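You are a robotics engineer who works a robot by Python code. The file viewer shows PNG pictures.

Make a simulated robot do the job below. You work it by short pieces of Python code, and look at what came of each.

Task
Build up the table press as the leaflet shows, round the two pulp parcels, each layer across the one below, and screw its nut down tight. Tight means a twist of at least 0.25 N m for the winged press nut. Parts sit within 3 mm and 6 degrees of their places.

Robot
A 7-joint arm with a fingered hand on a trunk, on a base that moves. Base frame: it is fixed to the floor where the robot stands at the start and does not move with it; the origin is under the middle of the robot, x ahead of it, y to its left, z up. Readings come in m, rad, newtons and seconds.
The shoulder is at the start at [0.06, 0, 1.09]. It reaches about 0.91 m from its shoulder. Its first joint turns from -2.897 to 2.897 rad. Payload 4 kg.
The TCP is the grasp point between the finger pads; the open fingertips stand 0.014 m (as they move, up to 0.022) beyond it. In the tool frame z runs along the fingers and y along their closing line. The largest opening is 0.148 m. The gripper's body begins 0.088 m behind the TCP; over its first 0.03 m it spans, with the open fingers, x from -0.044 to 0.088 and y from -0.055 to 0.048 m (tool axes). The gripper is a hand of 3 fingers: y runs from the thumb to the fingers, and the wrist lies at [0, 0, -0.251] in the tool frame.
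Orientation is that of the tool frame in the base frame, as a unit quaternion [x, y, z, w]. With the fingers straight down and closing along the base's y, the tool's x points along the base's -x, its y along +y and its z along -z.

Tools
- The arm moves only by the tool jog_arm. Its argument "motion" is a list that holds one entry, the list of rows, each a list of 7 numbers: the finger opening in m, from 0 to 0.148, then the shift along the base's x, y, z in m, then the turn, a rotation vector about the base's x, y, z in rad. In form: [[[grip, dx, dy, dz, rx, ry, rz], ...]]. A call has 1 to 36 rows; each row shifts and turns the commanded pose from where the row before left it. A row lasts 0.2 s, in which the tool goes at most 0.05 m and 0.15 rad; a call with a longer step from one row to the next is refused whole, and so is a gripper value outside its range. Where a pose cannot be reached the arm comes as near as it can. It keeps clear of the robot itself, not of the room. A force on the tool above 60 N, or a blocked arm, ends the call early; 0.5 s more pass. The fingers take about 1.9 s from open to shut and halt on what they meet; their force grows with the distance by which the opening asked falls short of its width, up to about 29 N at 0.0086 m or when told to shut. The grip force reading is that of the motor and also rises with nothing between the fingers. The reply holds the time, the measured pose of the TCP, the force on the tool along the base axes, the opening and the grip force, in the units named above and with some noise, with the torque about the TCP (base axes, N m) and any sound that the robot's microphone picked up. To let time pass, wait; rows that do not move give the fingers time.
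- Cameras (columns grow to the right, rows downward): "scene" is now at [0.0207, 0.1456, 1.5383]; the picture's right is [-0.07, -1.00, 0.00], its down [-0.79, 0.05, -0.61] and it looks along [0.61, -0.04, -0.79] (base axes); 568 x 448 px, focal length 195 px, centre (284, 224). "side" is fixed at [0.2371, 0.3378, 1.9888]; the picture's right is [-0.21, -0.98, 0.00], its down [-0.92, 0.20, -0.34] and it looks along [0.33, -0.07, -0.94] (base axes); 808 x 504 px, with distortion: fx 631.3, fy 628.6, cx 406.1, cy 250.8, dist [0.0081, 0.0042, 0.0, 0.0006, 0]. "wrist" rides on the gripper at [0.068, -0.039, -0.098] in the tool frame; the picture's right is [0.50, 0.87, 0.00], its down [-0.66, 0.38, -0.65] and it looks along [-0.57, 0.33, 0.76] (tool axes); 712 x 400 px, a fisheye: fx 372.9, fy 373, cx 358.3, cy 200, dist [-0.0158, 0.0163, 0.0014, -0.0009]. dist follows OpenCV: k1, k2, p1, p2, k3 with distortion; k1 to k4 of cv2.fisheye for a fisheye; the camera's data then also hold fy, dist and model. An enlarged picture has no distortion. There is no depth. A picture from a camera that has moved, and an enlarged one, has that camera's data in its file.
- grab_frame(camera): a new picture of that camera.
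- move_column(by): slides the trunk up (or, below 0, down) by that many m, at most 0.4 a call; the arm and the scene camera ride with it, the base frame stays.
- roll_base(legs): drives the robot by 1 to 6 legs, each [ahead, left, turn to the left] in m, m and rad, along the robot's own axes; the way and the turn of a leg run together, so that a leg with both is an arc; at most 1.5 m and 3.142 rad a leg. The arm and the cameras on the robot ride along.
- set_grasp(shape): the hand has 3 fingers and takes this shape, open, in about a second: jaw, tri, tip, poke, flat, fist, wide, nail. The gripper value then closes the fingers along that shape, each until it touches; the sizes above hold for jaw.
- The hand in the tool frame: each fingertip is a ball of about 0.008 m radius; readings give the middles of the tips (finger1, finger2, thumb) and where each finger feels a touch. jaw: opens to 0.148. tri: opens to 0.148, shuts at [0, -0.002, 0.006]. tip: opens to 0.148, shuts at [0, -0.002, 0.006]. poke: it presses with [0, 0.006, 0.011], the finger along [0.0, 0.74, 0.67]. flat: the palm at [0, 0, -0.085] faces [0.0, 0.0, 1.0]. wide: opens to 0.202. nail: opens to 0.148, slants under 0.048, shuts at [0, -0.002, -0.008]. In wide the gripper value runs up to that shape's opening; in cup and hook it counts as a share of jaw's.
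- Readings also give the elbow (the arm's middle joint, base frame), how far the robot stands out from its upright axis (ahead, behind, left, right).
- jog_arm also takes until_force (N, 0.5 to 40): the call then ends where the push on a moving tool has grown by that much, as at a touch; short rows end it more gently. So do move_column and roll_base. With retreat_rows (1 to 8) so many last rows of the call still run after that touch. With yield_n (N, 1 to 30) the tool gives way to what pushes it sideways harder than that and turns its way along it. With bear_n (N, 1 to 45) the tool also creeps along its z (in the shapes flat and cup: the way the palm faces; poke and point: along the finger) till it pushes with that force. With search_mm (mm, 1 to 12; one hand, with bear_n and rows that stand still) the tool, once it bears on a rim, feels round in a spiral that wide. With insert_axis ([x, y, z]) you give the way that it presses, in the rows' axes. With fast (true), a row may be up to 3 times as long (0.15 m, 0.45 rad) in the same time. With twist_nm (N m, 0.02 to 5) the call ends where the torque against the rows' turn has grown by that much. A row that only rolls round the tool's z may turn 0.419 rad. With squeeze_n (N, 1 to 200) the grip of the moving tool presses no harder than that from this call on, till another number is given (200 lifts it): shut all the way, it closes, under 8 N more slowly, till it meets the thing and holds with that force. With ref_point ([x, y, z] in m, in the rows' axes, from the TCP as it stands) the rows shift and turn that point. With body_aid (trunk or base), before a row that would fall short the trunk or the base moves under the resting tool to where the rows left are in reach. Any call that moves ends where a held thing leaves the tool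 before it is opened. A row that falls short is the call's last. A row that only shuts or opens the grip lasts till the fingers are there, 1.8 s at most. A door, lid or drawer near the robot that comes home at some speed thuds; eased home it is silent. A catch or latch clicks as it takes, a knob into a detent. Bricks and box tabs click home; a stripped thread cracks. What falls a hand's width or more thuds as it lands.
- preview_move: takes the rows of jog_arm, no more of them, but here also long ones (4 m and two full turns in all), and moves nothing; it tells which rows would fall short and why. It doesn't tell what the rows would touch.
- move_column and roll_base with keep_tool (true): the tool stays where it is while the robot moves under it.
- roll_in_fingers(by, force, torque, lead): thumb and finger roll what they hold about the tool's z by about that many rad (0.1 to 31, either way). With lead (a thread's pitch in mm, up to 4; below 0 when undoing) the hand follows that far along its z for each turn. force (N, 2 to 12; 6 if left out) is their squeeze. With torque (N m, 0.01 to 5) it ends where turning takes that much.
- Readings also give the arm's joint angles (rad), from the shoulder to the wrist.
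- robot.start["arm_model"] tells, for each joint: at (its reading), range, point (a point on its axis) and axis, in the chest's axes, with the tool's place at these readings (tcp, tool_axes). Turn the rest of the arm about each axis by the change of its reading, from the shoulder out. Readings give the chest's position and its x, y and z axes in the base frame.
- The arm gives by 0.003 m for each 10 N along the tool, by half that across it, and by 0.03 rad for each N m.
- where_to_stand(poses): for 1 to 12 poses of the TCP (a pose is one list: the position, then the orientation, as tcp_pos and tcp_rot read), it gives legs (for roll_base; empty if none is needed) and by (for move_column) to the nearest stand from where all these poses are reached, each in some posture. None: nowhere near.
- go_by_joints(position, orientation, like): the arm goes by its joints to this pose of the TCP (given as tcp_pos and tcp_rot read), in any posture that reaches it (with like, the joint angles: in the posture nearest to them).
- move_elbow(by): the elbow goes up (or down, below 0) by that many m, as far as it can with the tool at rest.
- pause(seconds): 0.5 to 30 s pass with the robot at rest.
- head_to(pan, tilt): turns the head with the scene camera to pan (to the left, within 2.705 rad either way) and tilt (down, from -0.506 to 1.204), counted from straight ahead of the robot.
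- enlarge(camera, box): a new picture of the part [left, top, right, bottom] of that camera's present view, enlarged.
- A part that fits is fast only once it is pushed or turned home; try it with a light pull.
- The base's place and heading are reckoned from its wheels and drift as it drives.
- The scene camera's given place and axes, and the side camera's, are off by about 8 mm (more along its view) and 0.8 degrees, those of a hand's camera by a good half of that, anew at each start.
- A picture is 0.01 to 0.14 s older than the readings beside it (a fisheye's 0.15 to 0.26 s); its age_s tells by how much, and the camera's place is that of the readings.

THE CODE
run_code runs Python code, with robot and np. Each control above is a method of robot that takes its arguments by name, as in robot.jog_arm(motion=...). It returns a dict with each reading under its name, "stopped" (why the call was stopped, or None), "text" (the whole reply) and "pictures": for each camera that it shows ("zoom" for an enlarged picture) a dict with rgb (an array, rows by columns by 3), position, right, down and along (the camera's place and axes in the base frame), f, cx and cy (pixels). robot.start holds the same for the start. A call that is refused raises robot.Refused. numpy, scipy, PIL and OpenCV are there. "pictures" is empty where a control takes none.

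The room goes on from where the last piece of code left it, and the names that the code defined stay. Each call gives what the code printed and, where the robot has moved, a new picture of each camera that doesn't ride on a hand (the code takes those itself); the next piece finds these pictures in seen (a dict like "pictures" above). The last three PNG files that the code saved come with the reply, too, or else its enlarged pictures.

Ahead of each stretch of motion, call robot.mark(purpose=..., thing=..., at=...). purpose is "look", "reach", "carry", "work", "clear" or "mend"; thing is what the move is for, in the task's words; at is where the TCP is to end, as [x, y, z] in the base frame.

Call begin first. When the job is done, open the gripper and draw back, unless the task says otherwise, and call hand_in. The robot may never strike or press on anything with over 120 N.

Request:
begin()

```text
The code runs in /workdir/runs/start0.
clock: 0.0
tcp_pos: [0.392, -0.0527, 1.1188]
tcp_rot: [0.0, 1.0, 0.001, 0.0]
force: [-0.2, -0.1, 0.8]
moment: [0.02, -0.03, 0.03]
finger_gap: 0.1475
grasp_force: 0.0
shape: jaw
fingertips: [[0.071, 0.041, 0.0058], [-0.0712, 0.0415, 0.0065], [0.0003, -0.0829, 0.0056]]
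joint angles: [-0.611, -0.08, -0.724, 1.923, -0.056, 1.279, -1.669]
elbow: [0.0729, -0.0204, 1.4268]
trunk travel left (down, up): [-0.525, 0.065]
robot x, y, heading: [-0.0017, 0.0025, 0.002]
stands out: [0.475, 0.285, 0.328, 0.261]
chest position: [-0.0001, -0.0004, 1.089]
chest axes: [[1.0, 0.0, 0.0], [0.0, 1.0, -0.0001], [0.0, 0.0001, 1.0]]
head pan, tilt: [-0.068, 0.918]
at 0 s; pictures: scene, side
```

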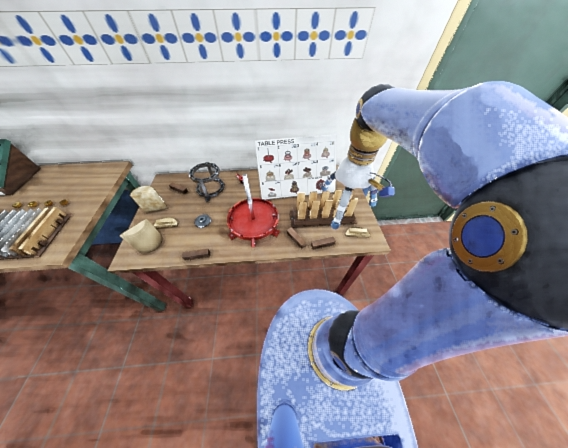

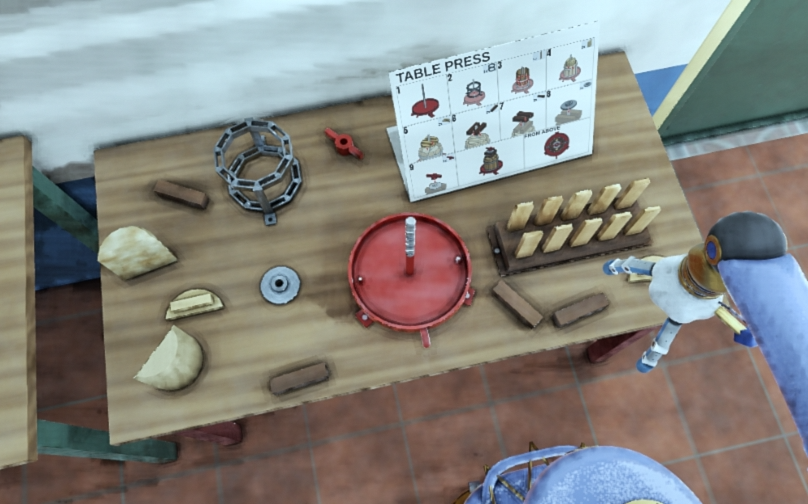

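```python
print(robot.start.keys())
print(robot.start['arm_model'])
r=robot.enlarge(camera="side", box=[385,15,610,205])
z=r['pictures']['zoom']; print({k:(v if k!='rgb' else v.shape) for k,v in z.items()})
r=robot.enlarge(camera="scene", box=[250,130,345,205])
for k,p in robot.start['pictures'].items(): print(k,{kk:(v if kk!='rgb' else v.shape) for kk,v in p.items()})
```

```text
dict_keys(['stopped', 'text', 'clock', 'tcp_pos', 'tcp_rot', 'force', 'moment', 'finger_gap', 'grasp_force', 'shape', 'fingertips', 'joint angles', 'elbow', 'trunk travel left (down, up)', 'robot x, y, heading', 'stands out', 'chest position', 'chest axes', 'head pan, tilt', 'pictures', 'arm_model'])
{'at': [-0.61017, -0.08116, -0.72484, 1.92283, -0.05637, 1.27968, -1.66784], 'range': [[-2.86234, 2.86234], [-1.46608, 2.05949], [-2.56563, 2.56563], [0.03491, 2.56563], [-2.86234, 2.86234], [-2.00713, 2.00713], [-3.00197, 3.00197]], 'point': [[0.06, 0.0, -0.1617], [0.06, -0.0001, 0.0002], [0.0533, -0.0048, 0.1008], [0.0738, -0.0199, 0.3379], [0.1827, -0.0326, 0.3431], [0.3924, -0.053, 0.2801], [0.3924, -0.053, 0.2101]], 'axis': [[0.0, 0.0001, -1.0], [-0.573, 0.8196, 0.0], [-0.0664, -0.0465, 0.9967], [0.1127, 0.9922, 0.0538], [0.9535, -0.0928, -0.2868], [0.0968, 0.9953, -0.0002], [0.0002, -0.0002, -1.0]], 'slides': [False, False, False, False, False, False, False], 'tcp': [0.3924, -0.053, 0.0294], 'tool_axes': [[-1.0, 0.0, -0.0002], [0.0, 1.0, -0.0002], [0.0002, -0.0002, -1.0]]}
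{'position': array([0.2371, 0.3378, 1.9888]), 'right': array([-0.2116, -0.9774,  0.    ]), 'down': array([-0.9189,  0.199 , -0.3407]), 'along': array([ 0.333 , -0.0721, -0.9402]), 'f': 1678.5, 'cx': 161.3, 'cy': 628.7, 'age_s': 0.054, 'rgb': (507, 808, 3)}
scene {'position': array([0.0207, 0.1456, 1.5383]), 'right': array([-6.750e-02, -9.977e-01,  1.000e-04]), 'down': array([-0.7926,  0.0536, -0.6074]), 'along': array([ 0.606 , -0.0411, -0.7944]), 'f': 195.2, 'cx': 284.0, 'cy': 224.0, 'age_s': 0.02, 'rgb': (448, 568, 3)}
wrist {'position': array([ 0.3232, -0.0912,  1.218 ]), 'right': array([-4.997e-01,  8.662e-01,  1.000e-04]), 'down': array([0.6559, 0.3782, 0.6532]), 'along': array([ 0.5658,  0.3265, -0.7571]), 'f': 372.9, 'cx': 358.3, 'cy': 200.0, 'fy': 373.0, 'dist': array([-0.0158,  0.0163,  0.0014, -0.0009]), 'model': 'fisheye', 'age_s': 0.17, 'rgb': (400, 712, 3)}
side {'position': array([0.2371, 0.3378, 1.9888]), 'right': array([-0.2116, -0.9774,  0.    ]), 'down': array([-0.9189,  0.199 , -0.3407]), 'along': array([ 0.333 , -0.0721, -0.9402]), 'f': 631.3, 'cx': 406.1, 'cy': 250.8, 'fy': 628.6, 'dist': array([0.0081, 0.0042, 0.    , 0.0006, 0.    ]), 'model': 'radial', 'age_s': 0.054, 'rgb': (504, 808, 3)}
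at 0 s; pictures: 002_zoom.png, 003_zoom.png
```

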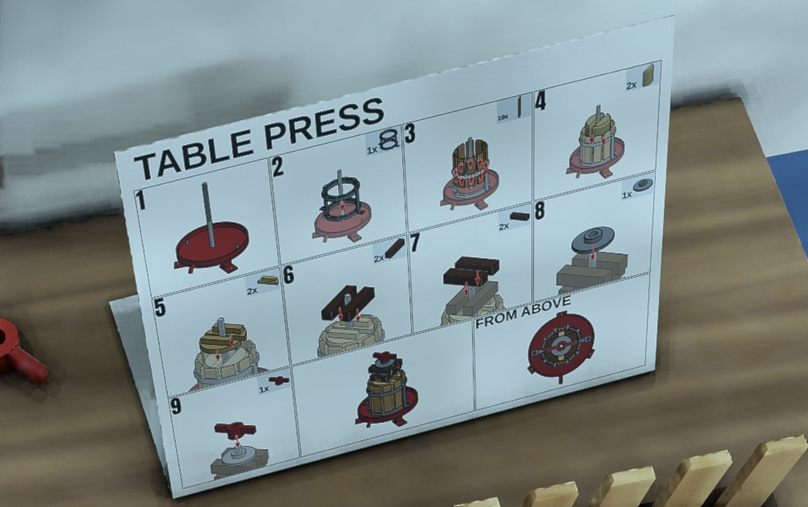

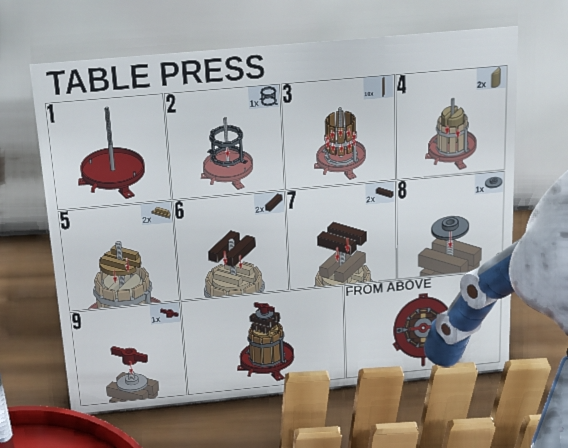

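```python
from PIL import Image
import cv2
def zoom(cam, box, name=None):
    r=robot.enlarge(camera=cam, box=[float(b) for b in box]); z=r['pictures']['zoom']
    if name: Image.fromarray(z['rgb']).save(name)
    return z
zoom("side",[440,48,560,122]); zoom("side",[500,30,610,110]); zoom("side",[395,100,520,180])
```

```text
at 0 s; pictures: 004_zoom.png, 005_zoom.png, 006_zoom.png
```

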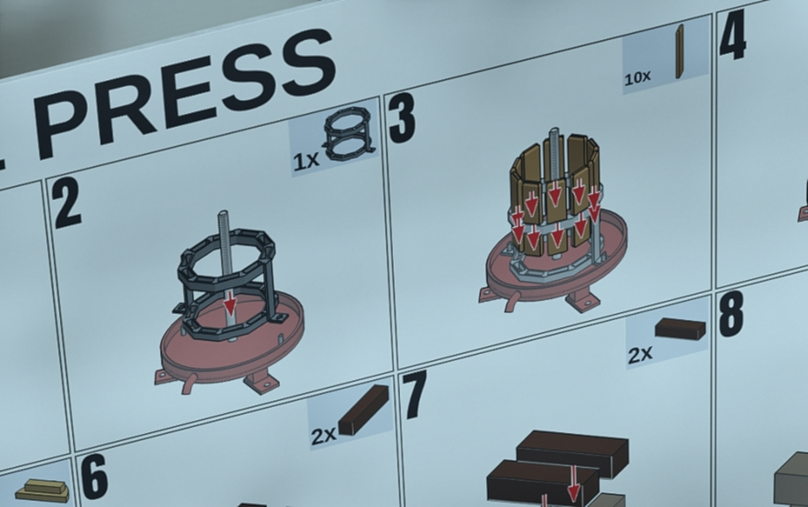

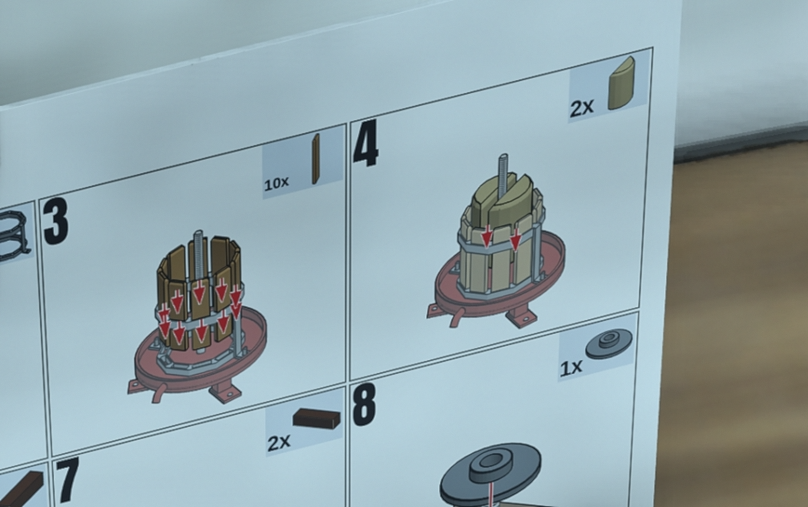

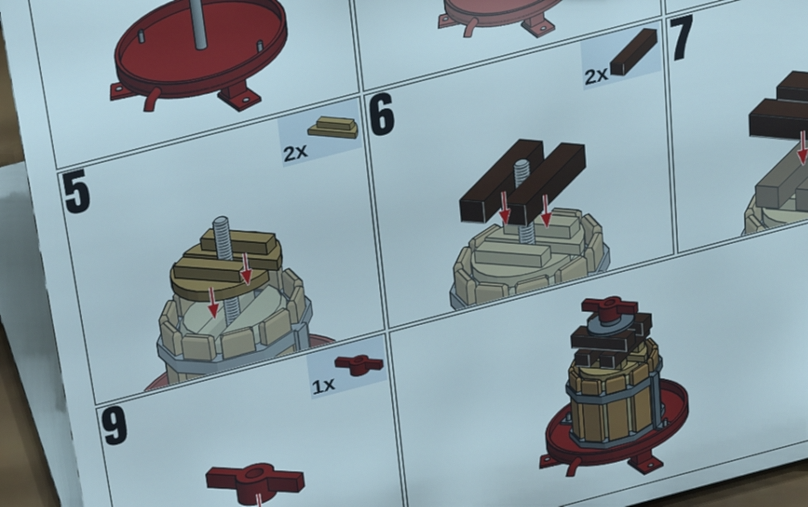

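```python
zoom("side",[490,80,610,165]); zoom("side",[400,135,530,205]); zoom("side",[515,115,600,175])
```

```text
at 0 s; pictures: 007_zoom.png, 008_zoom.png, 009_zoom.png
```

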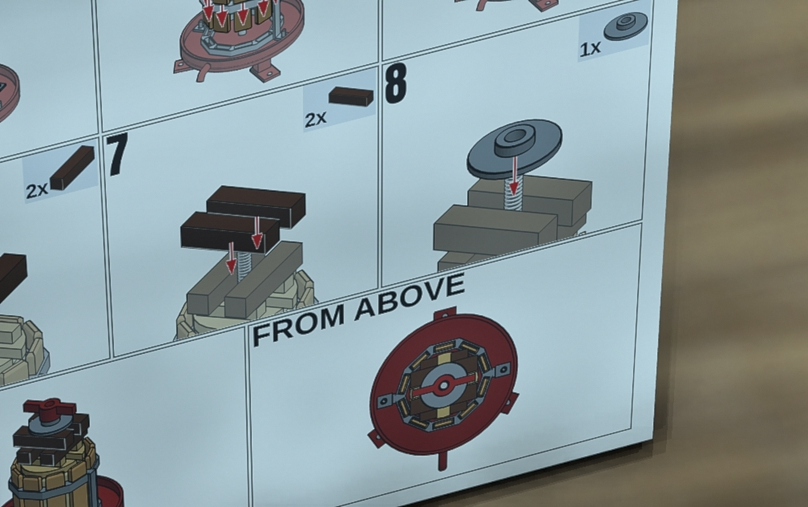

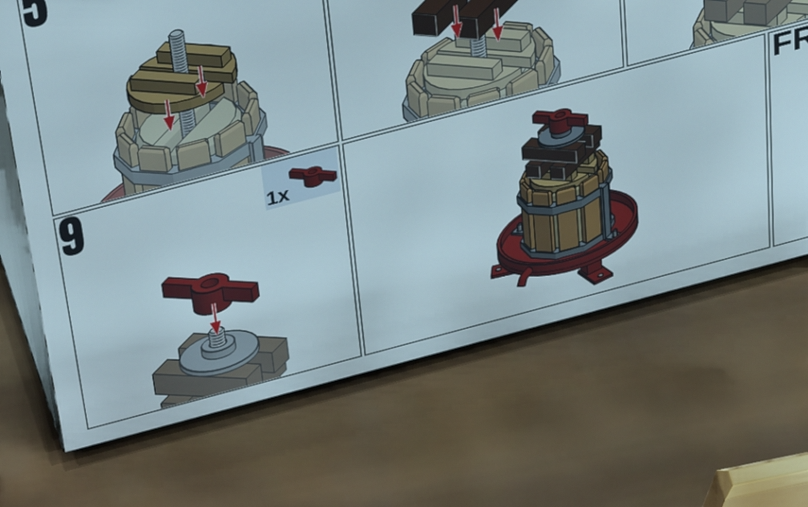

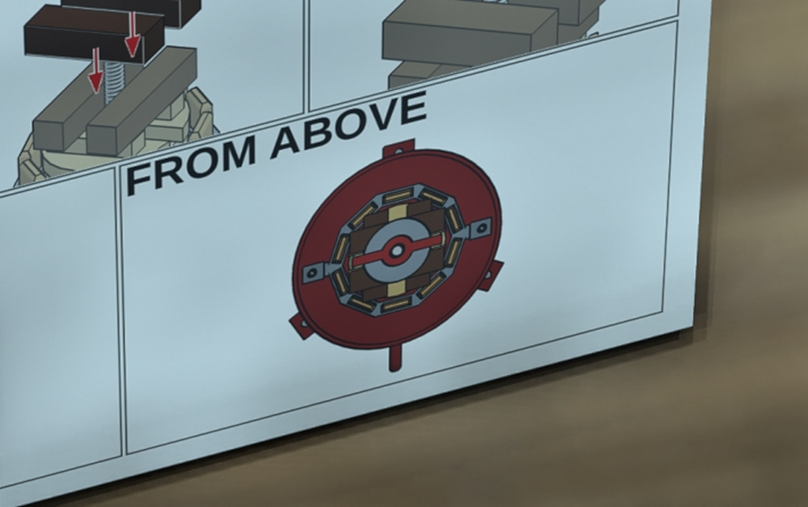

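```python
zoom("side",[330,195,500,360]); zoom("side",[190,105,380,235]); zoom("side",[475,165,680,335])
```

```text
at 0 s; pictures: 010_zoom.png, 011_zoom.png, 012_zoom.png
```

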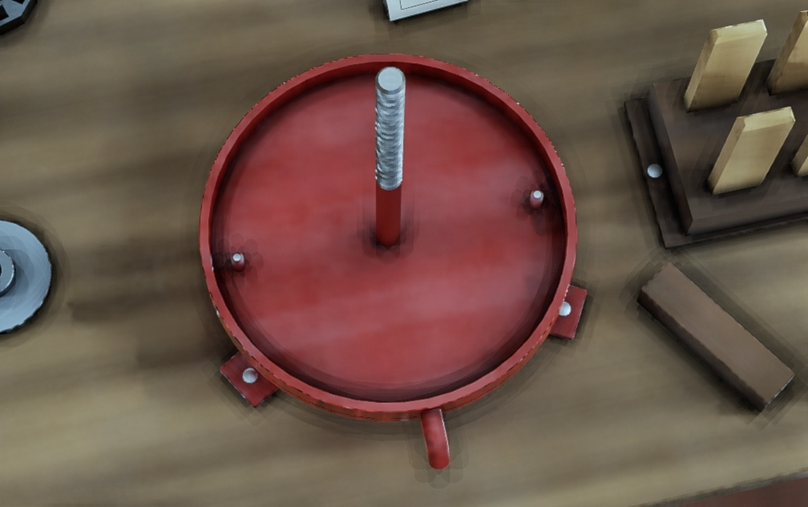

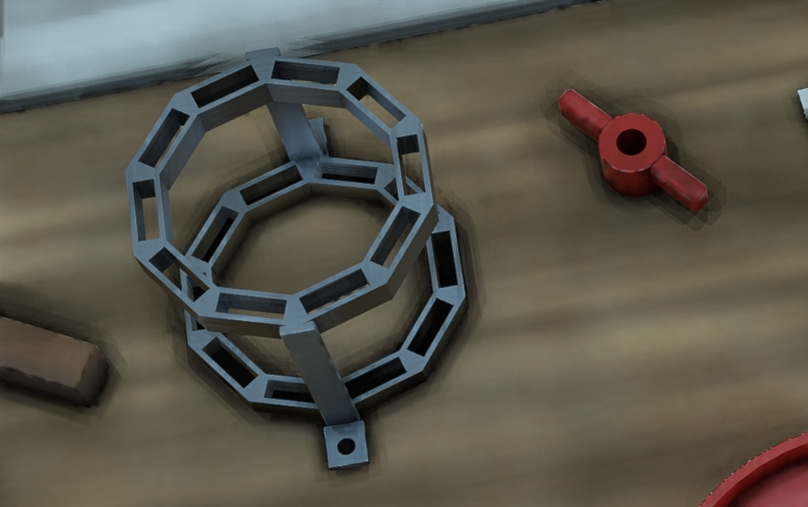

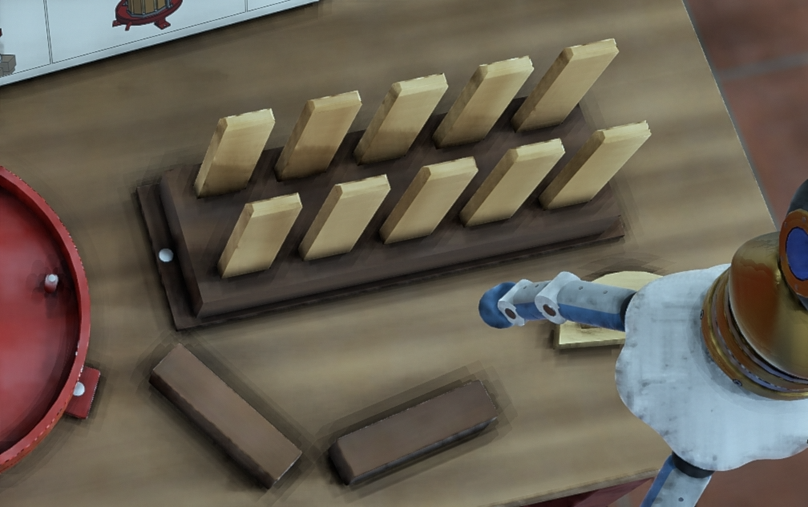

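```python
zoom("side",[85,205,245,325]); zoom("side",[115,280,345,410]); zoom("scene",[110,150,260,270])
```

```text
at 0 s; pictures: 013_zoom.png, 014_zoom.png, 015_zoom.png
```

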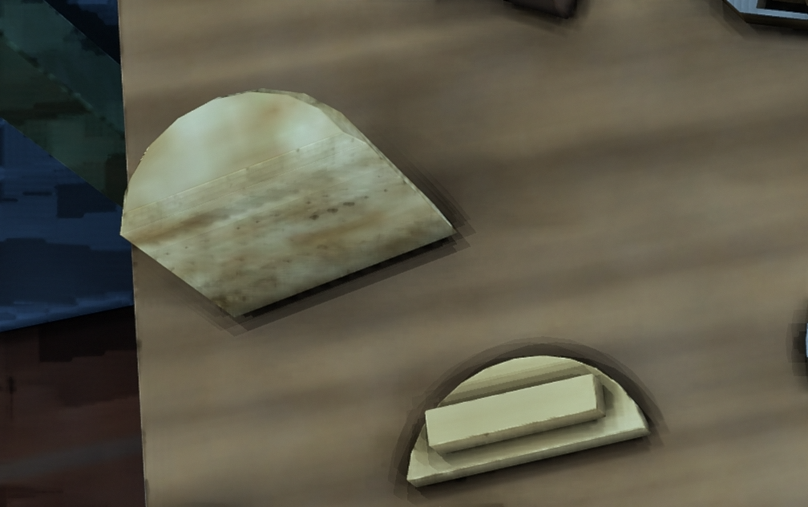

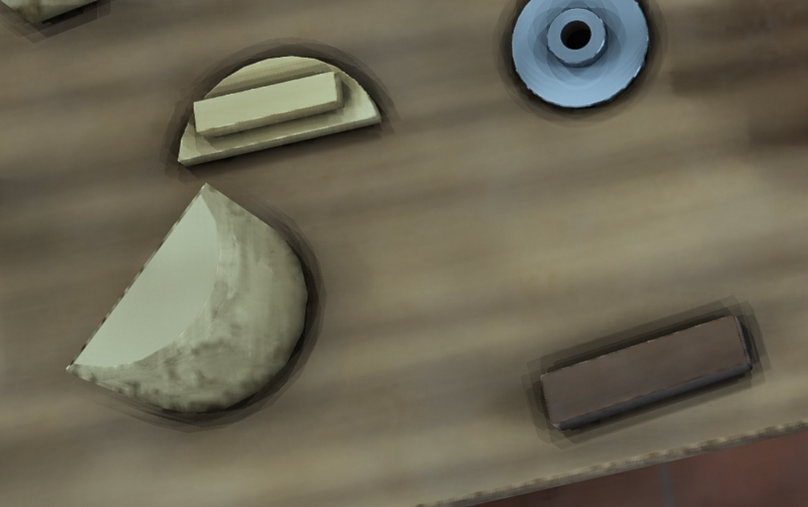

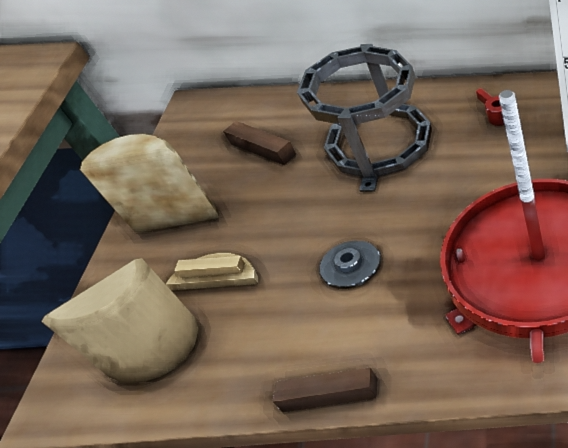

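```python
r=robot.grab_frame(camera="wrist"); Image.fromarray(r['pictures']['wrist']['rgb']).save('w0.png')
print(r['text'])
zoom("scene",[275,180,395,265],'a.png'); zoom("scene",[205,160,300,250],'b.png')
```

```text
taken
at 0 s; pictures: w0.png, a.png, b.png
```

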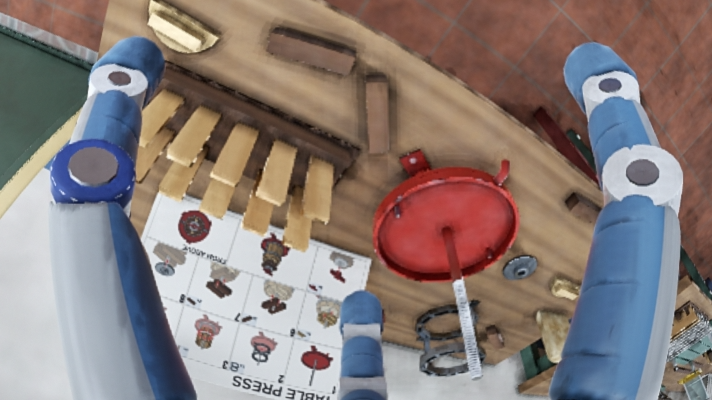

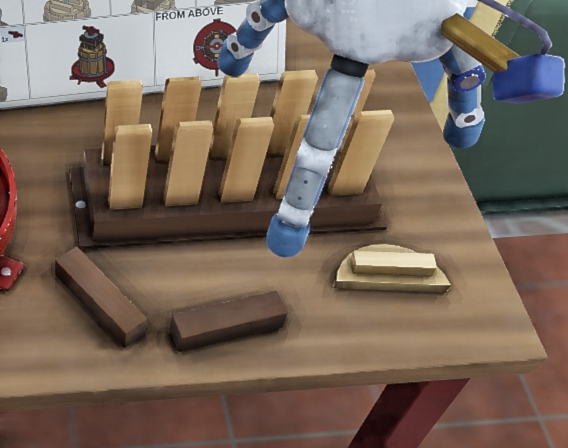

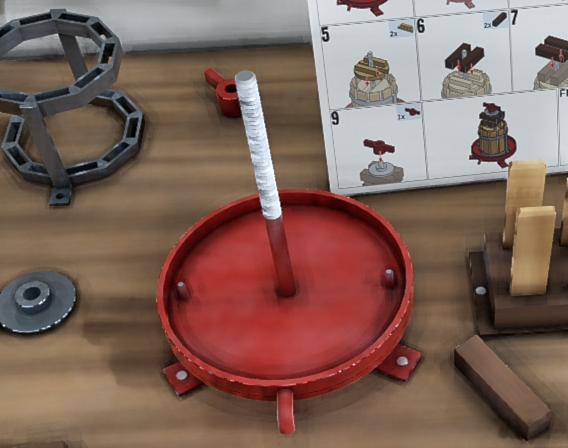

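```python
import pickle, os
from scipy.spatial.transform import Rotation as Rot
from scipy.optimize import least_squares
np.set_printoptions(precision=4, suppress=True, linewidth=150)
Z={}
STATE={'r':robot.start}
def zoom(cam, box, name=None, save=True):
    r=robot.enlarge(camera=cam, box=[float(b) for b in box]); z=dict(r['pictures']['zoom']); z['cam']=cam
    z['tcp']=np.array(STATE['r']['tcp_pos']); z['rot']=np.array(STATE['r']['tcp_rot'])
    if name:
        Z[name]=z
        if save: Image.fromarray(z['rgb']).save(name+'.png')
    return z
def zc(cam,u,v,k,name,save=True):
    W,H={'side':(808,504),'scene':(568,448),'wrist':(712,400)}[cam]
    w,h=W/k,H/k
    l=min(max(u-w/2,0),W-w); t=min(max(v-h/2,0),H-h)
    return zoom(cam,[l,t,l+w,t+h],name,save)
z=zc('wrist',447,260,1.7,'w_tray'); print({k:(v if k!='rgb' else v.shape) for k,v in z.items()})
z=zc('side',412,275,3.6,'s_tray'); print({k:(v if k!='rgb' else v.shape) for k,v in z.items()})
z=zc('scene',252,210,5.6,'c_tray'); print({k:(v if k!='rgb' else v.shape) for k,v in z.items()})
```

```text
{'position': array([ 0.3232, -0.0912,  1.218 ]), 'right': array([-0.4997,  0.8662,  0.0001]), 'down': array([0.6559, 0.3782, 0.6532]), 'along': array([ 0.5658,  0.3265, -0.7571]), 'f': 467.9, 'cx': 171.3, 'cy': 242.2, 'age_s': 0.17, 'rgb': (712, 712, 3), 'cam': 'wrist', 'tcp': array([ 0.392 , -0.0527,  1.1188]), 'rot': array([0.   , 1.   , 0.001, 0.   ])}
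{'position': array([0.2371, 0.3378, 1.9888]), 'right': array([-0.2116, -0.9774,  0.    ]), 'down': array([-0.9189,  0.199 , -0.3407]), 'along': array([ 0.333 , -0.0721, -0.9402]), 'f': 2273.7, 'cx': 382.7, 'cy': 165.6, 'age_s': 0.054, 'rgb': (507, 808, 3), 'cam': 'side', 'tcp': array([ 0.392 , -0.0527,  1.1188]), 'rot': array([0.   , 1.   , 0.001, 0.   ])}
{'position': array([0.0207, 0.1456, 1.5383]), 'right': array([-0.0675, -0.9977,  0.0001]), 'down': array([-0.7926,  0.0536, -0.6074]), 'along': array([ 0.606 , -0.0411, -0.7944]), 'f': 1093.4, 'cx': 463.2, 'cy': 302.4, 'age_s': 0.02, 'rgb': (448, 568, 3), 'cam': 'scene', 'tcp': array([ 0.392 , -0.0527,  1.1188]), 'rot': array([0.   , 1.   , 0.001, 0.   ])}
at 0 s; pictures: w_tray.png, s_tray.png, c_tray.png
```

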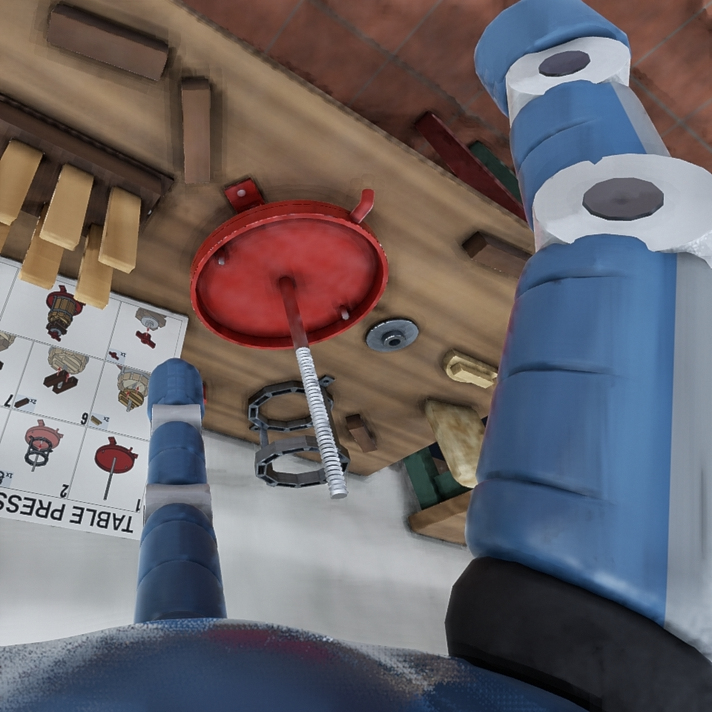

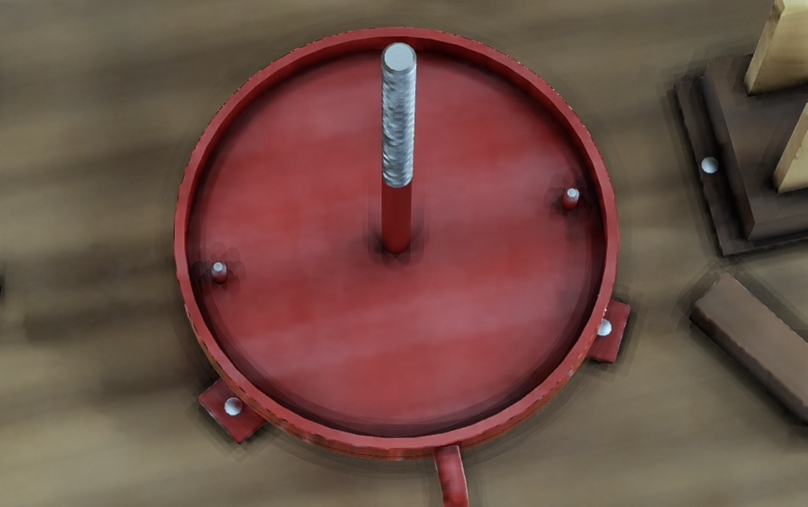

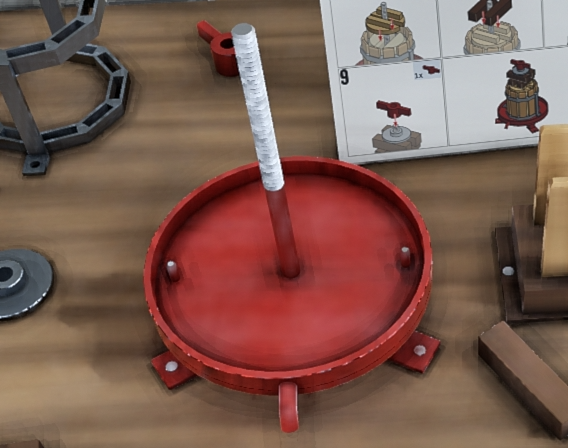

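```python
def Rcam(z):
    M=np.array([z['right'],z['down'],z['along']],float).T
    U,_,Vt=np.linalg.svd(M); return U@Vt
CAL={'side':np.zeros(6),'scene':np.zeros(6),'wrist':np.zeros(6)}   # rotvec, shift in the camera's own axes
def campose(z,cal=None):
    c=(cal or CAL)[z['cam']]; R=Rcam(z)
    return R@Rot.from_rotvec(c[:3]).as_matrix(), np.array(z['position'])+R@c[3:]
def proj(z,P,cal=None):
    if isinstance(z,str): z=Z[z]
    R,t=campose(z,cal); Q=(np.asarray(P,float)-t)@R
    return np.stack([z['f']*Q[...,0]/Q[...,2]+z['cx'], z['f']*Q[...,1]/Q[...,2]+z['cy']],-1)
def ray(z,uv,cal=None):
    if isinstance(z,str): z=Z[z]
    R,t=campose(z,cal); d=R@np.array([(uv[0]-z['cx'])/z['f'],(uv[1]-z['cy'])/z['f'],1.]); return t,d/np.linalg.norm(d)
def onz(z,uv,h,cal=None):
    t,d=ray(z,uv,cal); return t+d*(h-t[2])/d[2]
def tri(obs,cal=None):
    A=np.zeros((3,3)); b=np.zeros(3); rs=[ray(n,uv,cal) for n,uv in obs]
    for t,d in rs:
        M=np.eye(3)-np.outer(d,d); A+=M; b+=M@t
    P=np.linalg.solve(A,b)
    return P,np.array([np.linalg.norm(np.cross(P-t,d)) for t,d in rs])
OBS={
'sp_top':[('s_tray',(399,57)),('c_tray',(243,30)),('w_tray',(338,494))],
'pinL':[('s_tray',(218,266)),('c_tray',(171,264)),('w_tray',(345,315))],
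'pinR':[('s_tray',(573,192)),('c_tray',(405,250)),('w_tray',(219,261))],
'scrL':[('s_tray',(233,406)),('c_tray',(171,367))],
'scrR':[('s_tray',(603,327)),('c_tray',(420,350)),('w_tray',(241,193))],
'rackscr':[('s_tray',(709,165)),('c_tray',(508,271))],
}
for k,o in OBS.items(): print(k,*tri(o))
```

```text
sp_top [0.6206 0.2497 1.0581] [0.0052 0.0076 0.0047]
pinL [0.6199 0.3481 0.8174] [0.0053 0.0081 0.005 ]
pinR [0.6203 0.1497 0.8193] [0.0056 0.0082 0.0055]
scrL [0.5459 0.354  0.7826] [0.0003 0.0003]
scrR [0.5567 0.1429 0.7626] [0.005  0.0064 0.0043]
rackscr [0.6238 0.0659 0.7893] [0.0009 0.0009]
at 0 s; pictures: none, as the robot has not moved
```

```python
zc('side',258,170,4.2,'s_cage'); zc('scene',207,181,6,'c_cage'); zc('wrist',447,340,5,'w_cage')
```

```text
at 0 s; pictures: s_cage.png, c_cage.png, w_cage.png
```

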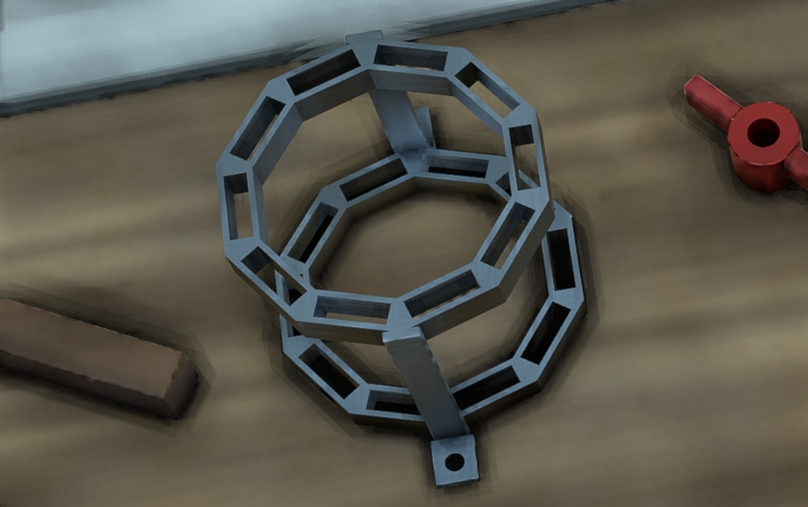

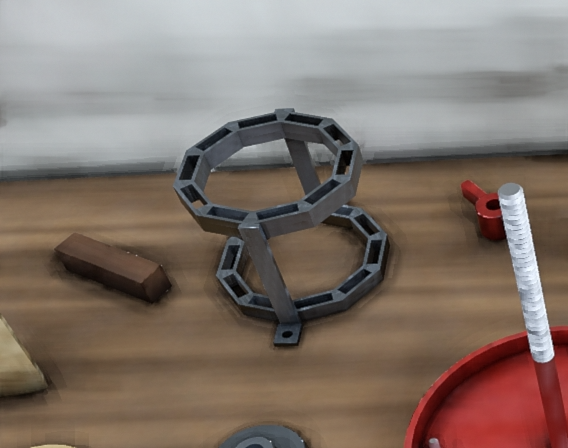

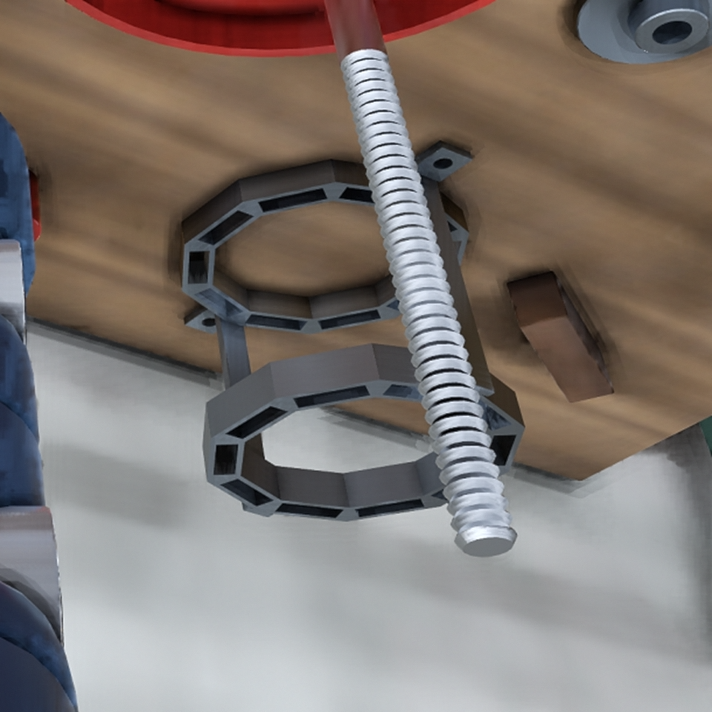

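```python
zc('side',575,228,4.2,'s_rack'); zc('scene',322,212,6,'c_rack'); zc('wrist',250,160,3,'w_rack')
```

```text
at 0 s; pictures: s_rack.png, c_rack.png, w_rack.png
```

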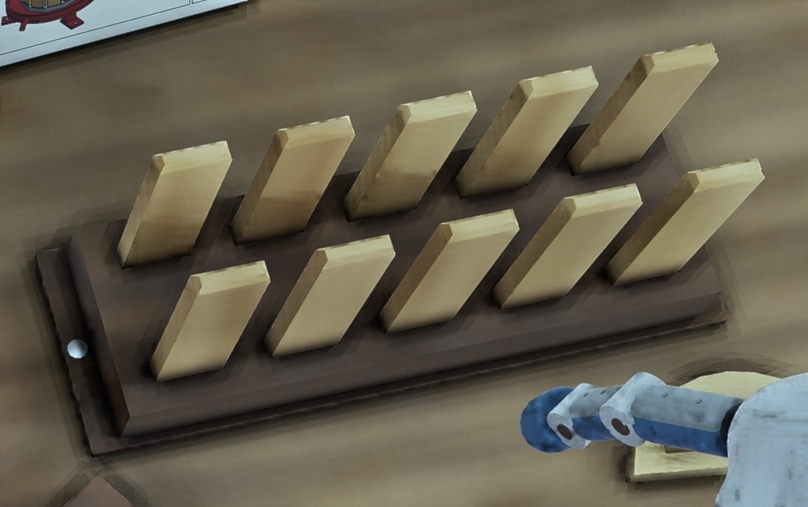

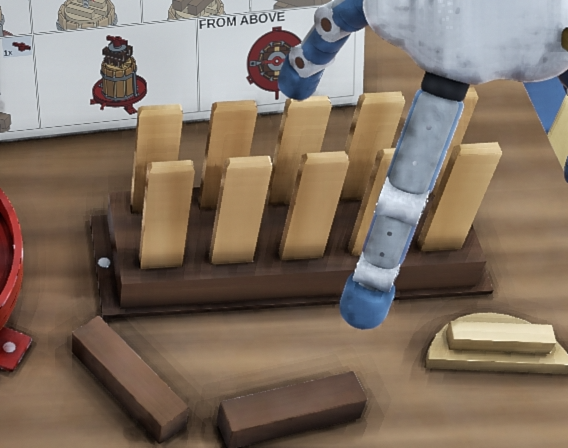

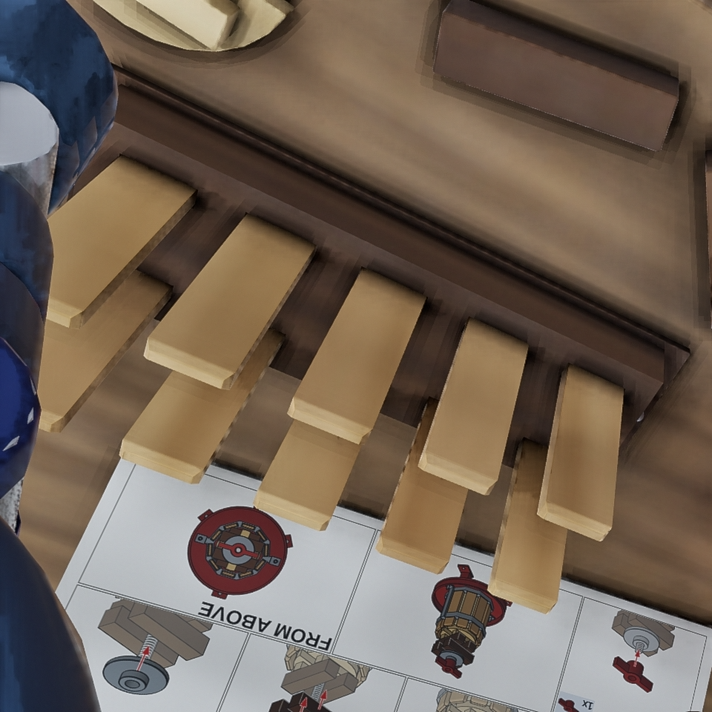

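```python
zc('side',690,310,3.6,'s_hand'); zc('scene',355,195,5,'c_hand')
r0=robot.start
Rt=Rot.from_quat(r0['tcp_rot']).as_matrix(); tips=np.array(r0['tcp_pos'])+np.array(r0['fingertips'])@Rt.T
print(tips); print(proj('s_hand',tips)); print(proj('c_hand',tips))
zc('side',560,440,3,'s_body')
```

```text
[[ 0.321  -0.0117  1.1131]
 [ 0.4632 -0.0112  1.1124]
 [ 0.3917 -0.1356  1.113 ]]
[[225.2286 433.3466]
 [106.2222  91.8189]
 [461.0357 194.7538]]
[[182.4208 390.9478]
 [130.4829 209.0616]
 [363.2906 282.6118]]
at 0 s; pictures: s_hand.png, c_hand.png, s_body.png
```

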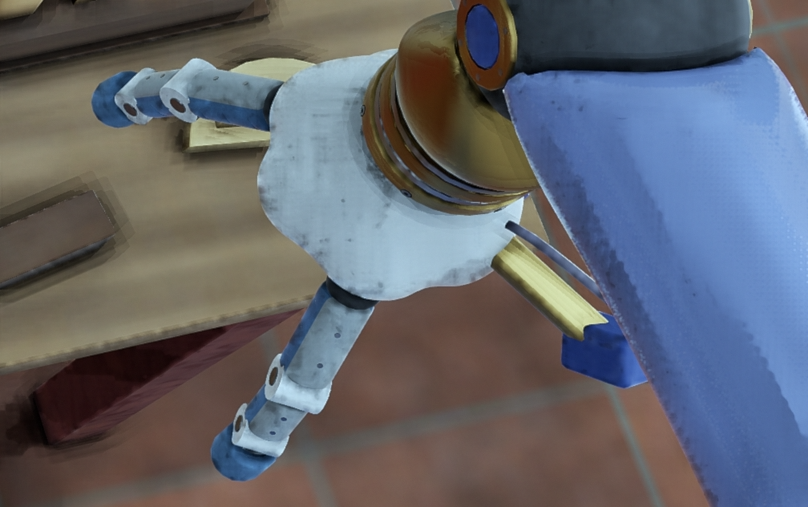

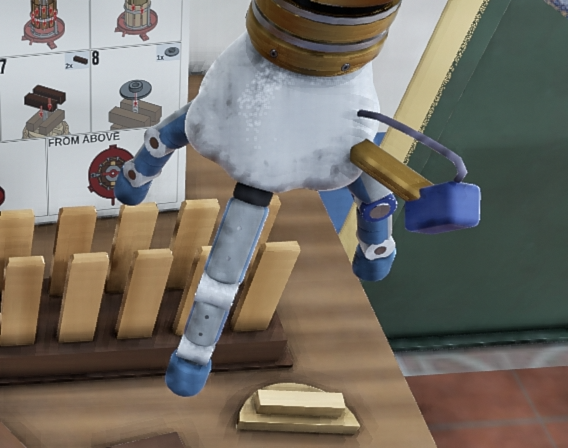

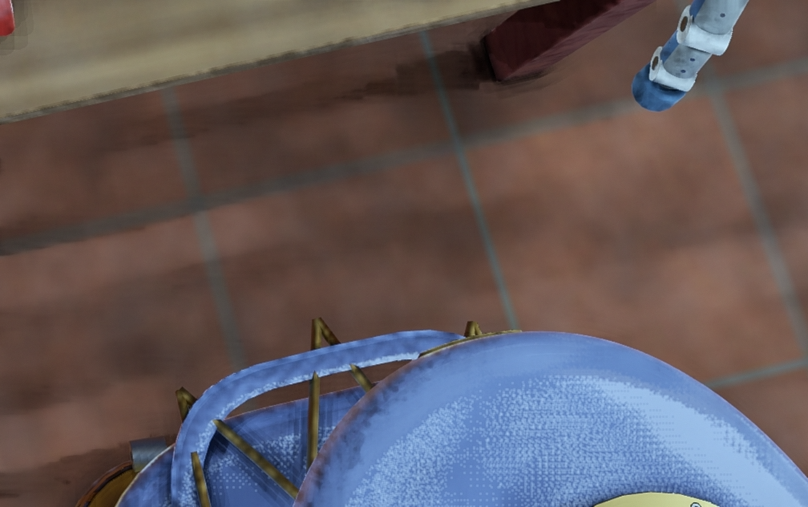

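```python
zc('side',165,275,4,'s_left1'); zc('scene',155,215,6,'c_left'); zc('side',235,345,3.6,'s_left2')
```

```text
at 0 s; pictures: s_left1.png, c_left.png, s_left2.png
```

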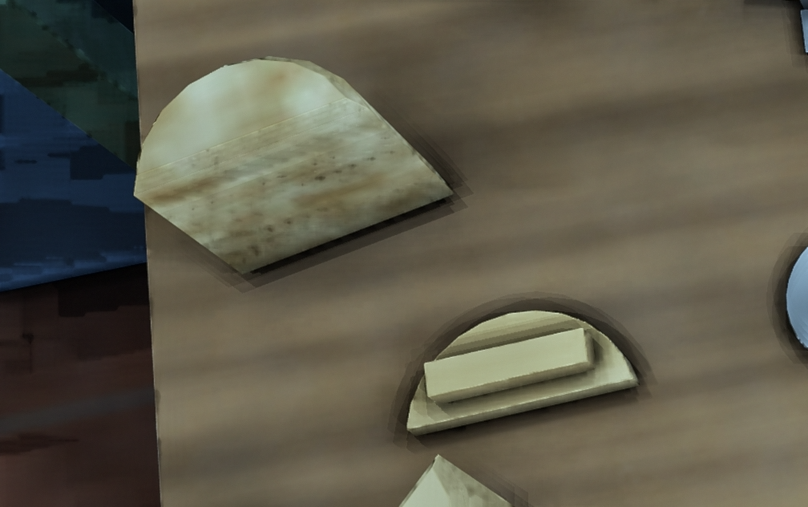

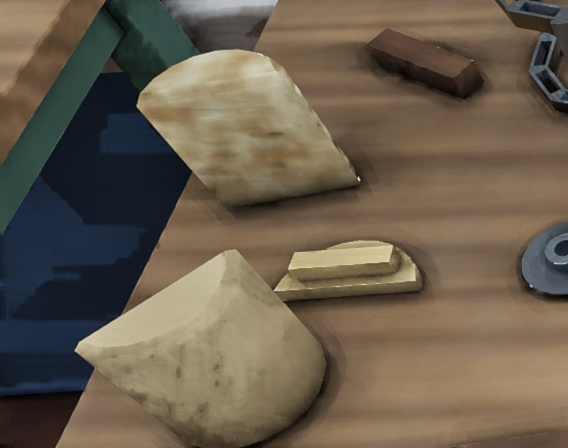

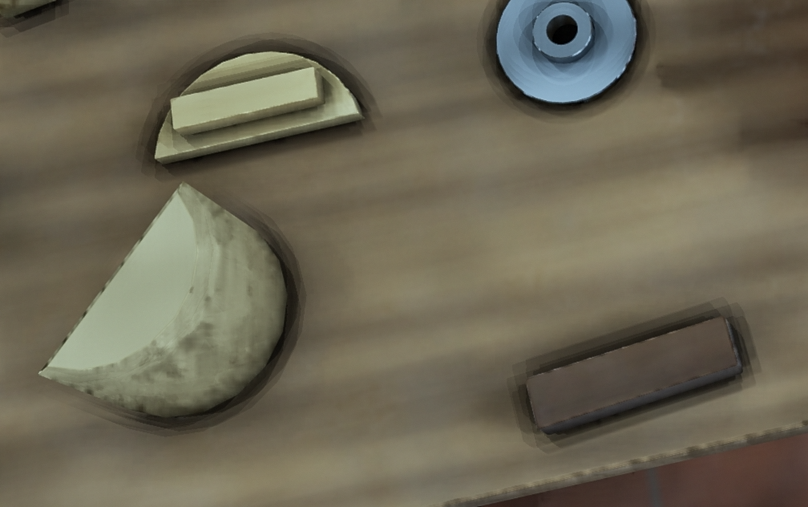

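```python
zc('side',565,305,4.6,'s_blk'); zc('scene',345,232,6,'c_right'); zc('wrist',270,70,2.8,'w_blk')
```

```text
at 0 s; pictures: s_blk.png, c_right.png, w_blk.png
```

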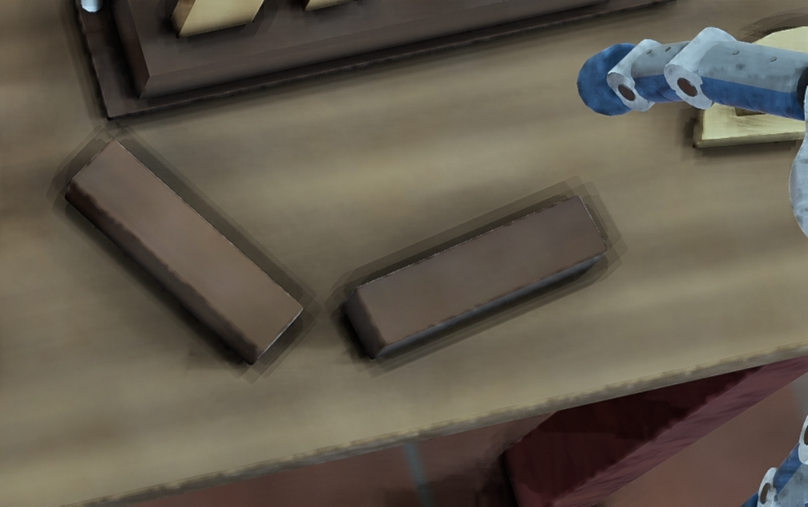

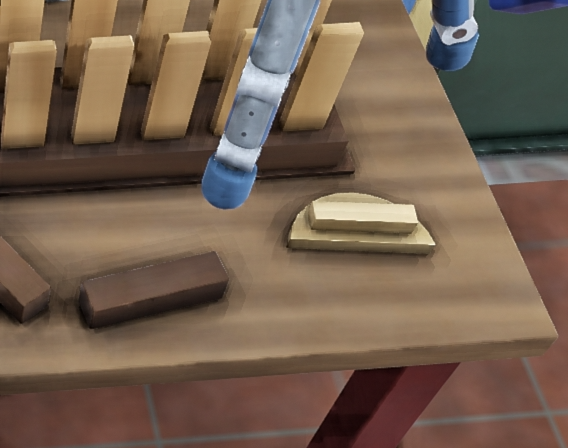

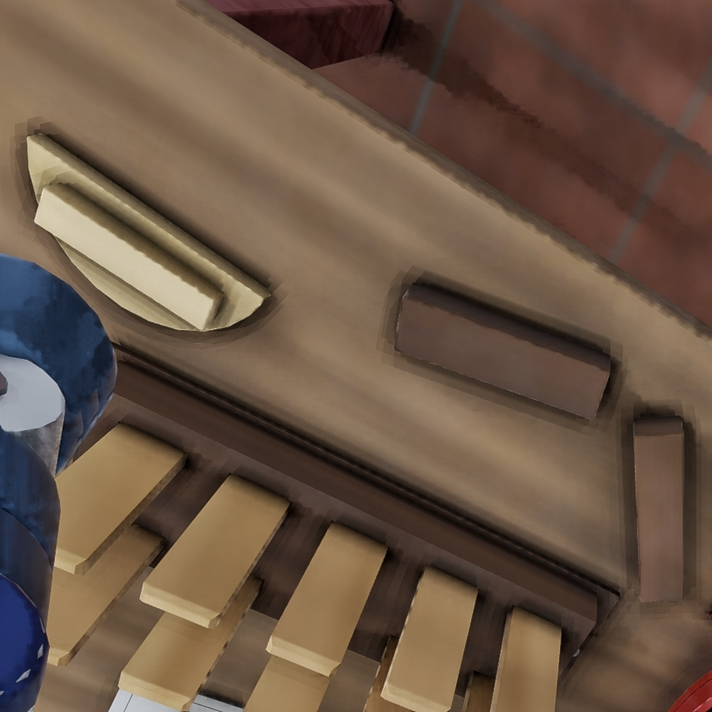

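```python
OBS={
'sp_top':[('s_tray',(399,57)),('c_tray',(243,30)),('w_cage',(487,543))],
'pinL':[('s_tray',(218,266)),('c_tray',(171,264)),('w_tray',(345,315))],
'pinR':[('s_tray',(573,192)),('c_tray',(405,250)),('w_tray',(219,261))],
'scrL':[('s_tray',(233,406)),('c_tray',(171,367))],
'scrR':[('s_tray',(603,327)),('c_tray',(420,350)),('w_tray',(241,193))],
'rackscr':[('s_tray',(709,165)),('c_tray',(508,271))],
'tab':[('s_cage',(455,462)),('c_cage',(287,334)),('w_cage',(444,163))],
'nut':[('s_cage',(763,132)),('c_cage',(493,204))],
'plate':[('s_left2',(562,29)),('w_cage',(671,33)),('c_left',(563,249))],
'F1':[('s_rack',(229,267)),('c_rack',(170,163)),('w_rack',(575,532))],
'F3':[('s_rack',(478,216)),('c_rack',(324,154)),('w_rack',(326,428))],
'F5':[('s_rack',(724,165)),('c_rack',(479,145))],
'B1':[('s_rack',(193,148)),('c_rack',(160,107)),('w_rack',(523,604))],
'p1a':[('s_left1',(134,194)),('c_left',(137,104))],
'p2a':[('s_left2',(39,373)),('c_left',(75,349))],
'p2b':[('s_left2',(183,184)),('c_left',(228,250))],
'b1a':[('s_left1',(584,328)),('c_left',(392,244))],
'b1b':[('s_left1',(427,397)),('c_left',(289,269))],
'b2':[('s_blk',(699,139)),('c_right',(289,239)),('w_blk',(266,298))],
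}
FIX=[('s_hand',(236,456),tips[0]),('s_hand',(116,99),tips[1]),('c_hand',(187,380),tips[0]),('c_hand',(131,194),tips[1]),('c_hand',(372,266),tips[2])]
def ba0():
    names=list(OBS); P0=np.array([tri(OBS[n])[0] for n in names])
    def un(x): return {'side':x[0:6],'scene':x[6:12],'wrist':x[12:18]}, x[18:].reshape(-1,3)
    def res(x):
        cal,P=un(x); o=[]
        for n,p in zip(names,P):
            for im,uv in OBS[n]: o+=list((proj(im,p,cal)-uv)/1.5)
        for im,uv,p in FIX: o+=list((proj(im,p,cal)-uv)/6)
        for c,s in (('side',1),('scene',1),('wrist',.55)):
            o+=list(cal[c][:3]/(0.009*s))+list(cal[c][3:]/(np.array([.005,.005,.01])*s))
        D=dict(zip(names,P))
        for a,b in (('pinL','pinR'),('scrL','scrR'),('F1','F5'),('F1','F3'),('F1','B1'),('p1a','p2a'),('p2a','p2b'),('b1a','b1b')): o.append((D[a][2]-D[b][2])/0.0005)
        o+=list(((D['pinL']+D['pinR'])/2-D['sp_top'])[:2]/0.0005)
        return np.array(o)
    s=least_squares(res,np.r_[np.zeros(18),P0.ravel()],loss='soft_l1')
    cal,P=un(s.x); return cal,dict(zip(names,P)),s
cal,PT,s=ba0(); CAL.update(cal); print(cal, s.cost)
for n in OBS: print(n,PT[n],[np.round(proj(im,PT[n])-uv,1).tolist() for im,uv in OBS[n]])
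for im,uv,p in FIX: print(proj(im,p)-uv)
```

```text
{'side': array([ 0.0033,  0.001 ,  0.0046, -0.003 , -0.0012,  0.0049]), 'scene': array([-0.0047,  0.0036,  0.0089, -0.0007,  0.0024,  0.012 ]), 'wrist': array([-0.0004,  0.006 , -0.0027, -0.0014,  0.0016,  0.0029])} 17.205845743308203
sp_top [0.6213 0.2489 1.0552] [[0.2, -0.3], [-0.3, 0.4], [-0.0, 0.0]]
pinL [0.6214 0.3474 0.8159] [[0.0, -0.2], [0.1, 1.3], [0.0, 1.5]]
pinR [0.6213 0.1504 0.8159] [[-0.1, -0.7], [0.9, 1.1], [1.9, 0.5]]
scrL [0.559  0.3552 0.7569] [[0.2, 0.0], [-0.4, -0.1]]
scrR [0.5591 0.1439 0.7569] [[0.1, -0.8], [-0.1, 0.6], [0.8, -0.4]]
rackscr [0.6389 0.0606 0.7582] [[0.3, -0.2], [-0.6, 0.2]]
tab [0.8103 0.5083 0.7566] [[0.1, 0.3], [-0.3, -0.1], [-0.3, 0.1]]
nut [0.9475 0.3234 0.7817] [[-0.3, 0.2], [0.7, -0.3]]
plate [0.6631 0.5098 0.7685] [[-0.6, -0.2], [0.6, -0.7], [1.3, -1.8]]
F1 [0.614  0.0187 0.9027] [[-1.3, 0.7], [-0.5, -1.1], [-1.6, -1.3]]
F3 [ 0.6134 -0.0966  0.9024] [[0.8, 0.6], [1.2, -0.3], [0.6, 2.2]]
F5 [ 0.6134 -0.2112  0.9026] [[0.6, 0.1], [-1.0, -0.4]]
B1 [0.6722 0.0182 0.9028] [[-1.2, 1.1], [-0.1, -0.7], [-2.1, -0.4]]
p1a [0.7405 0.8148 0.8808] [[0.2, -0.3], [-0.5, 0.3]]
p2a [0.5068 0.765  0.8809] [[0.5, -0.1], [-0.8, -0.3]]
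p2b [0.5848 0.6896 0.8809] [[-1.1, 0.6], [4.1, -0.1]]
b1a [0.6664 0.6443 0.7809] [[-0.5, -0.2], [0.8, 0.8]]
b1b [0.6479 0.7228 0.7808] [[0.8, -0.2], [-1.9, -0.3]]
b2 [ 0.5173 -0.1821  0.7636] [[0.5, -0.4], [0.1, 0.8], [0.5, 0.3]]
[  1.5471 -13.6964]
[-0.6748  0.1223]
[-1.0611 -0.0399]
[-0.4251  1.5292]
[-3.198   2.1712]
at 0 s; pictures: none, as the robot has not moved
```

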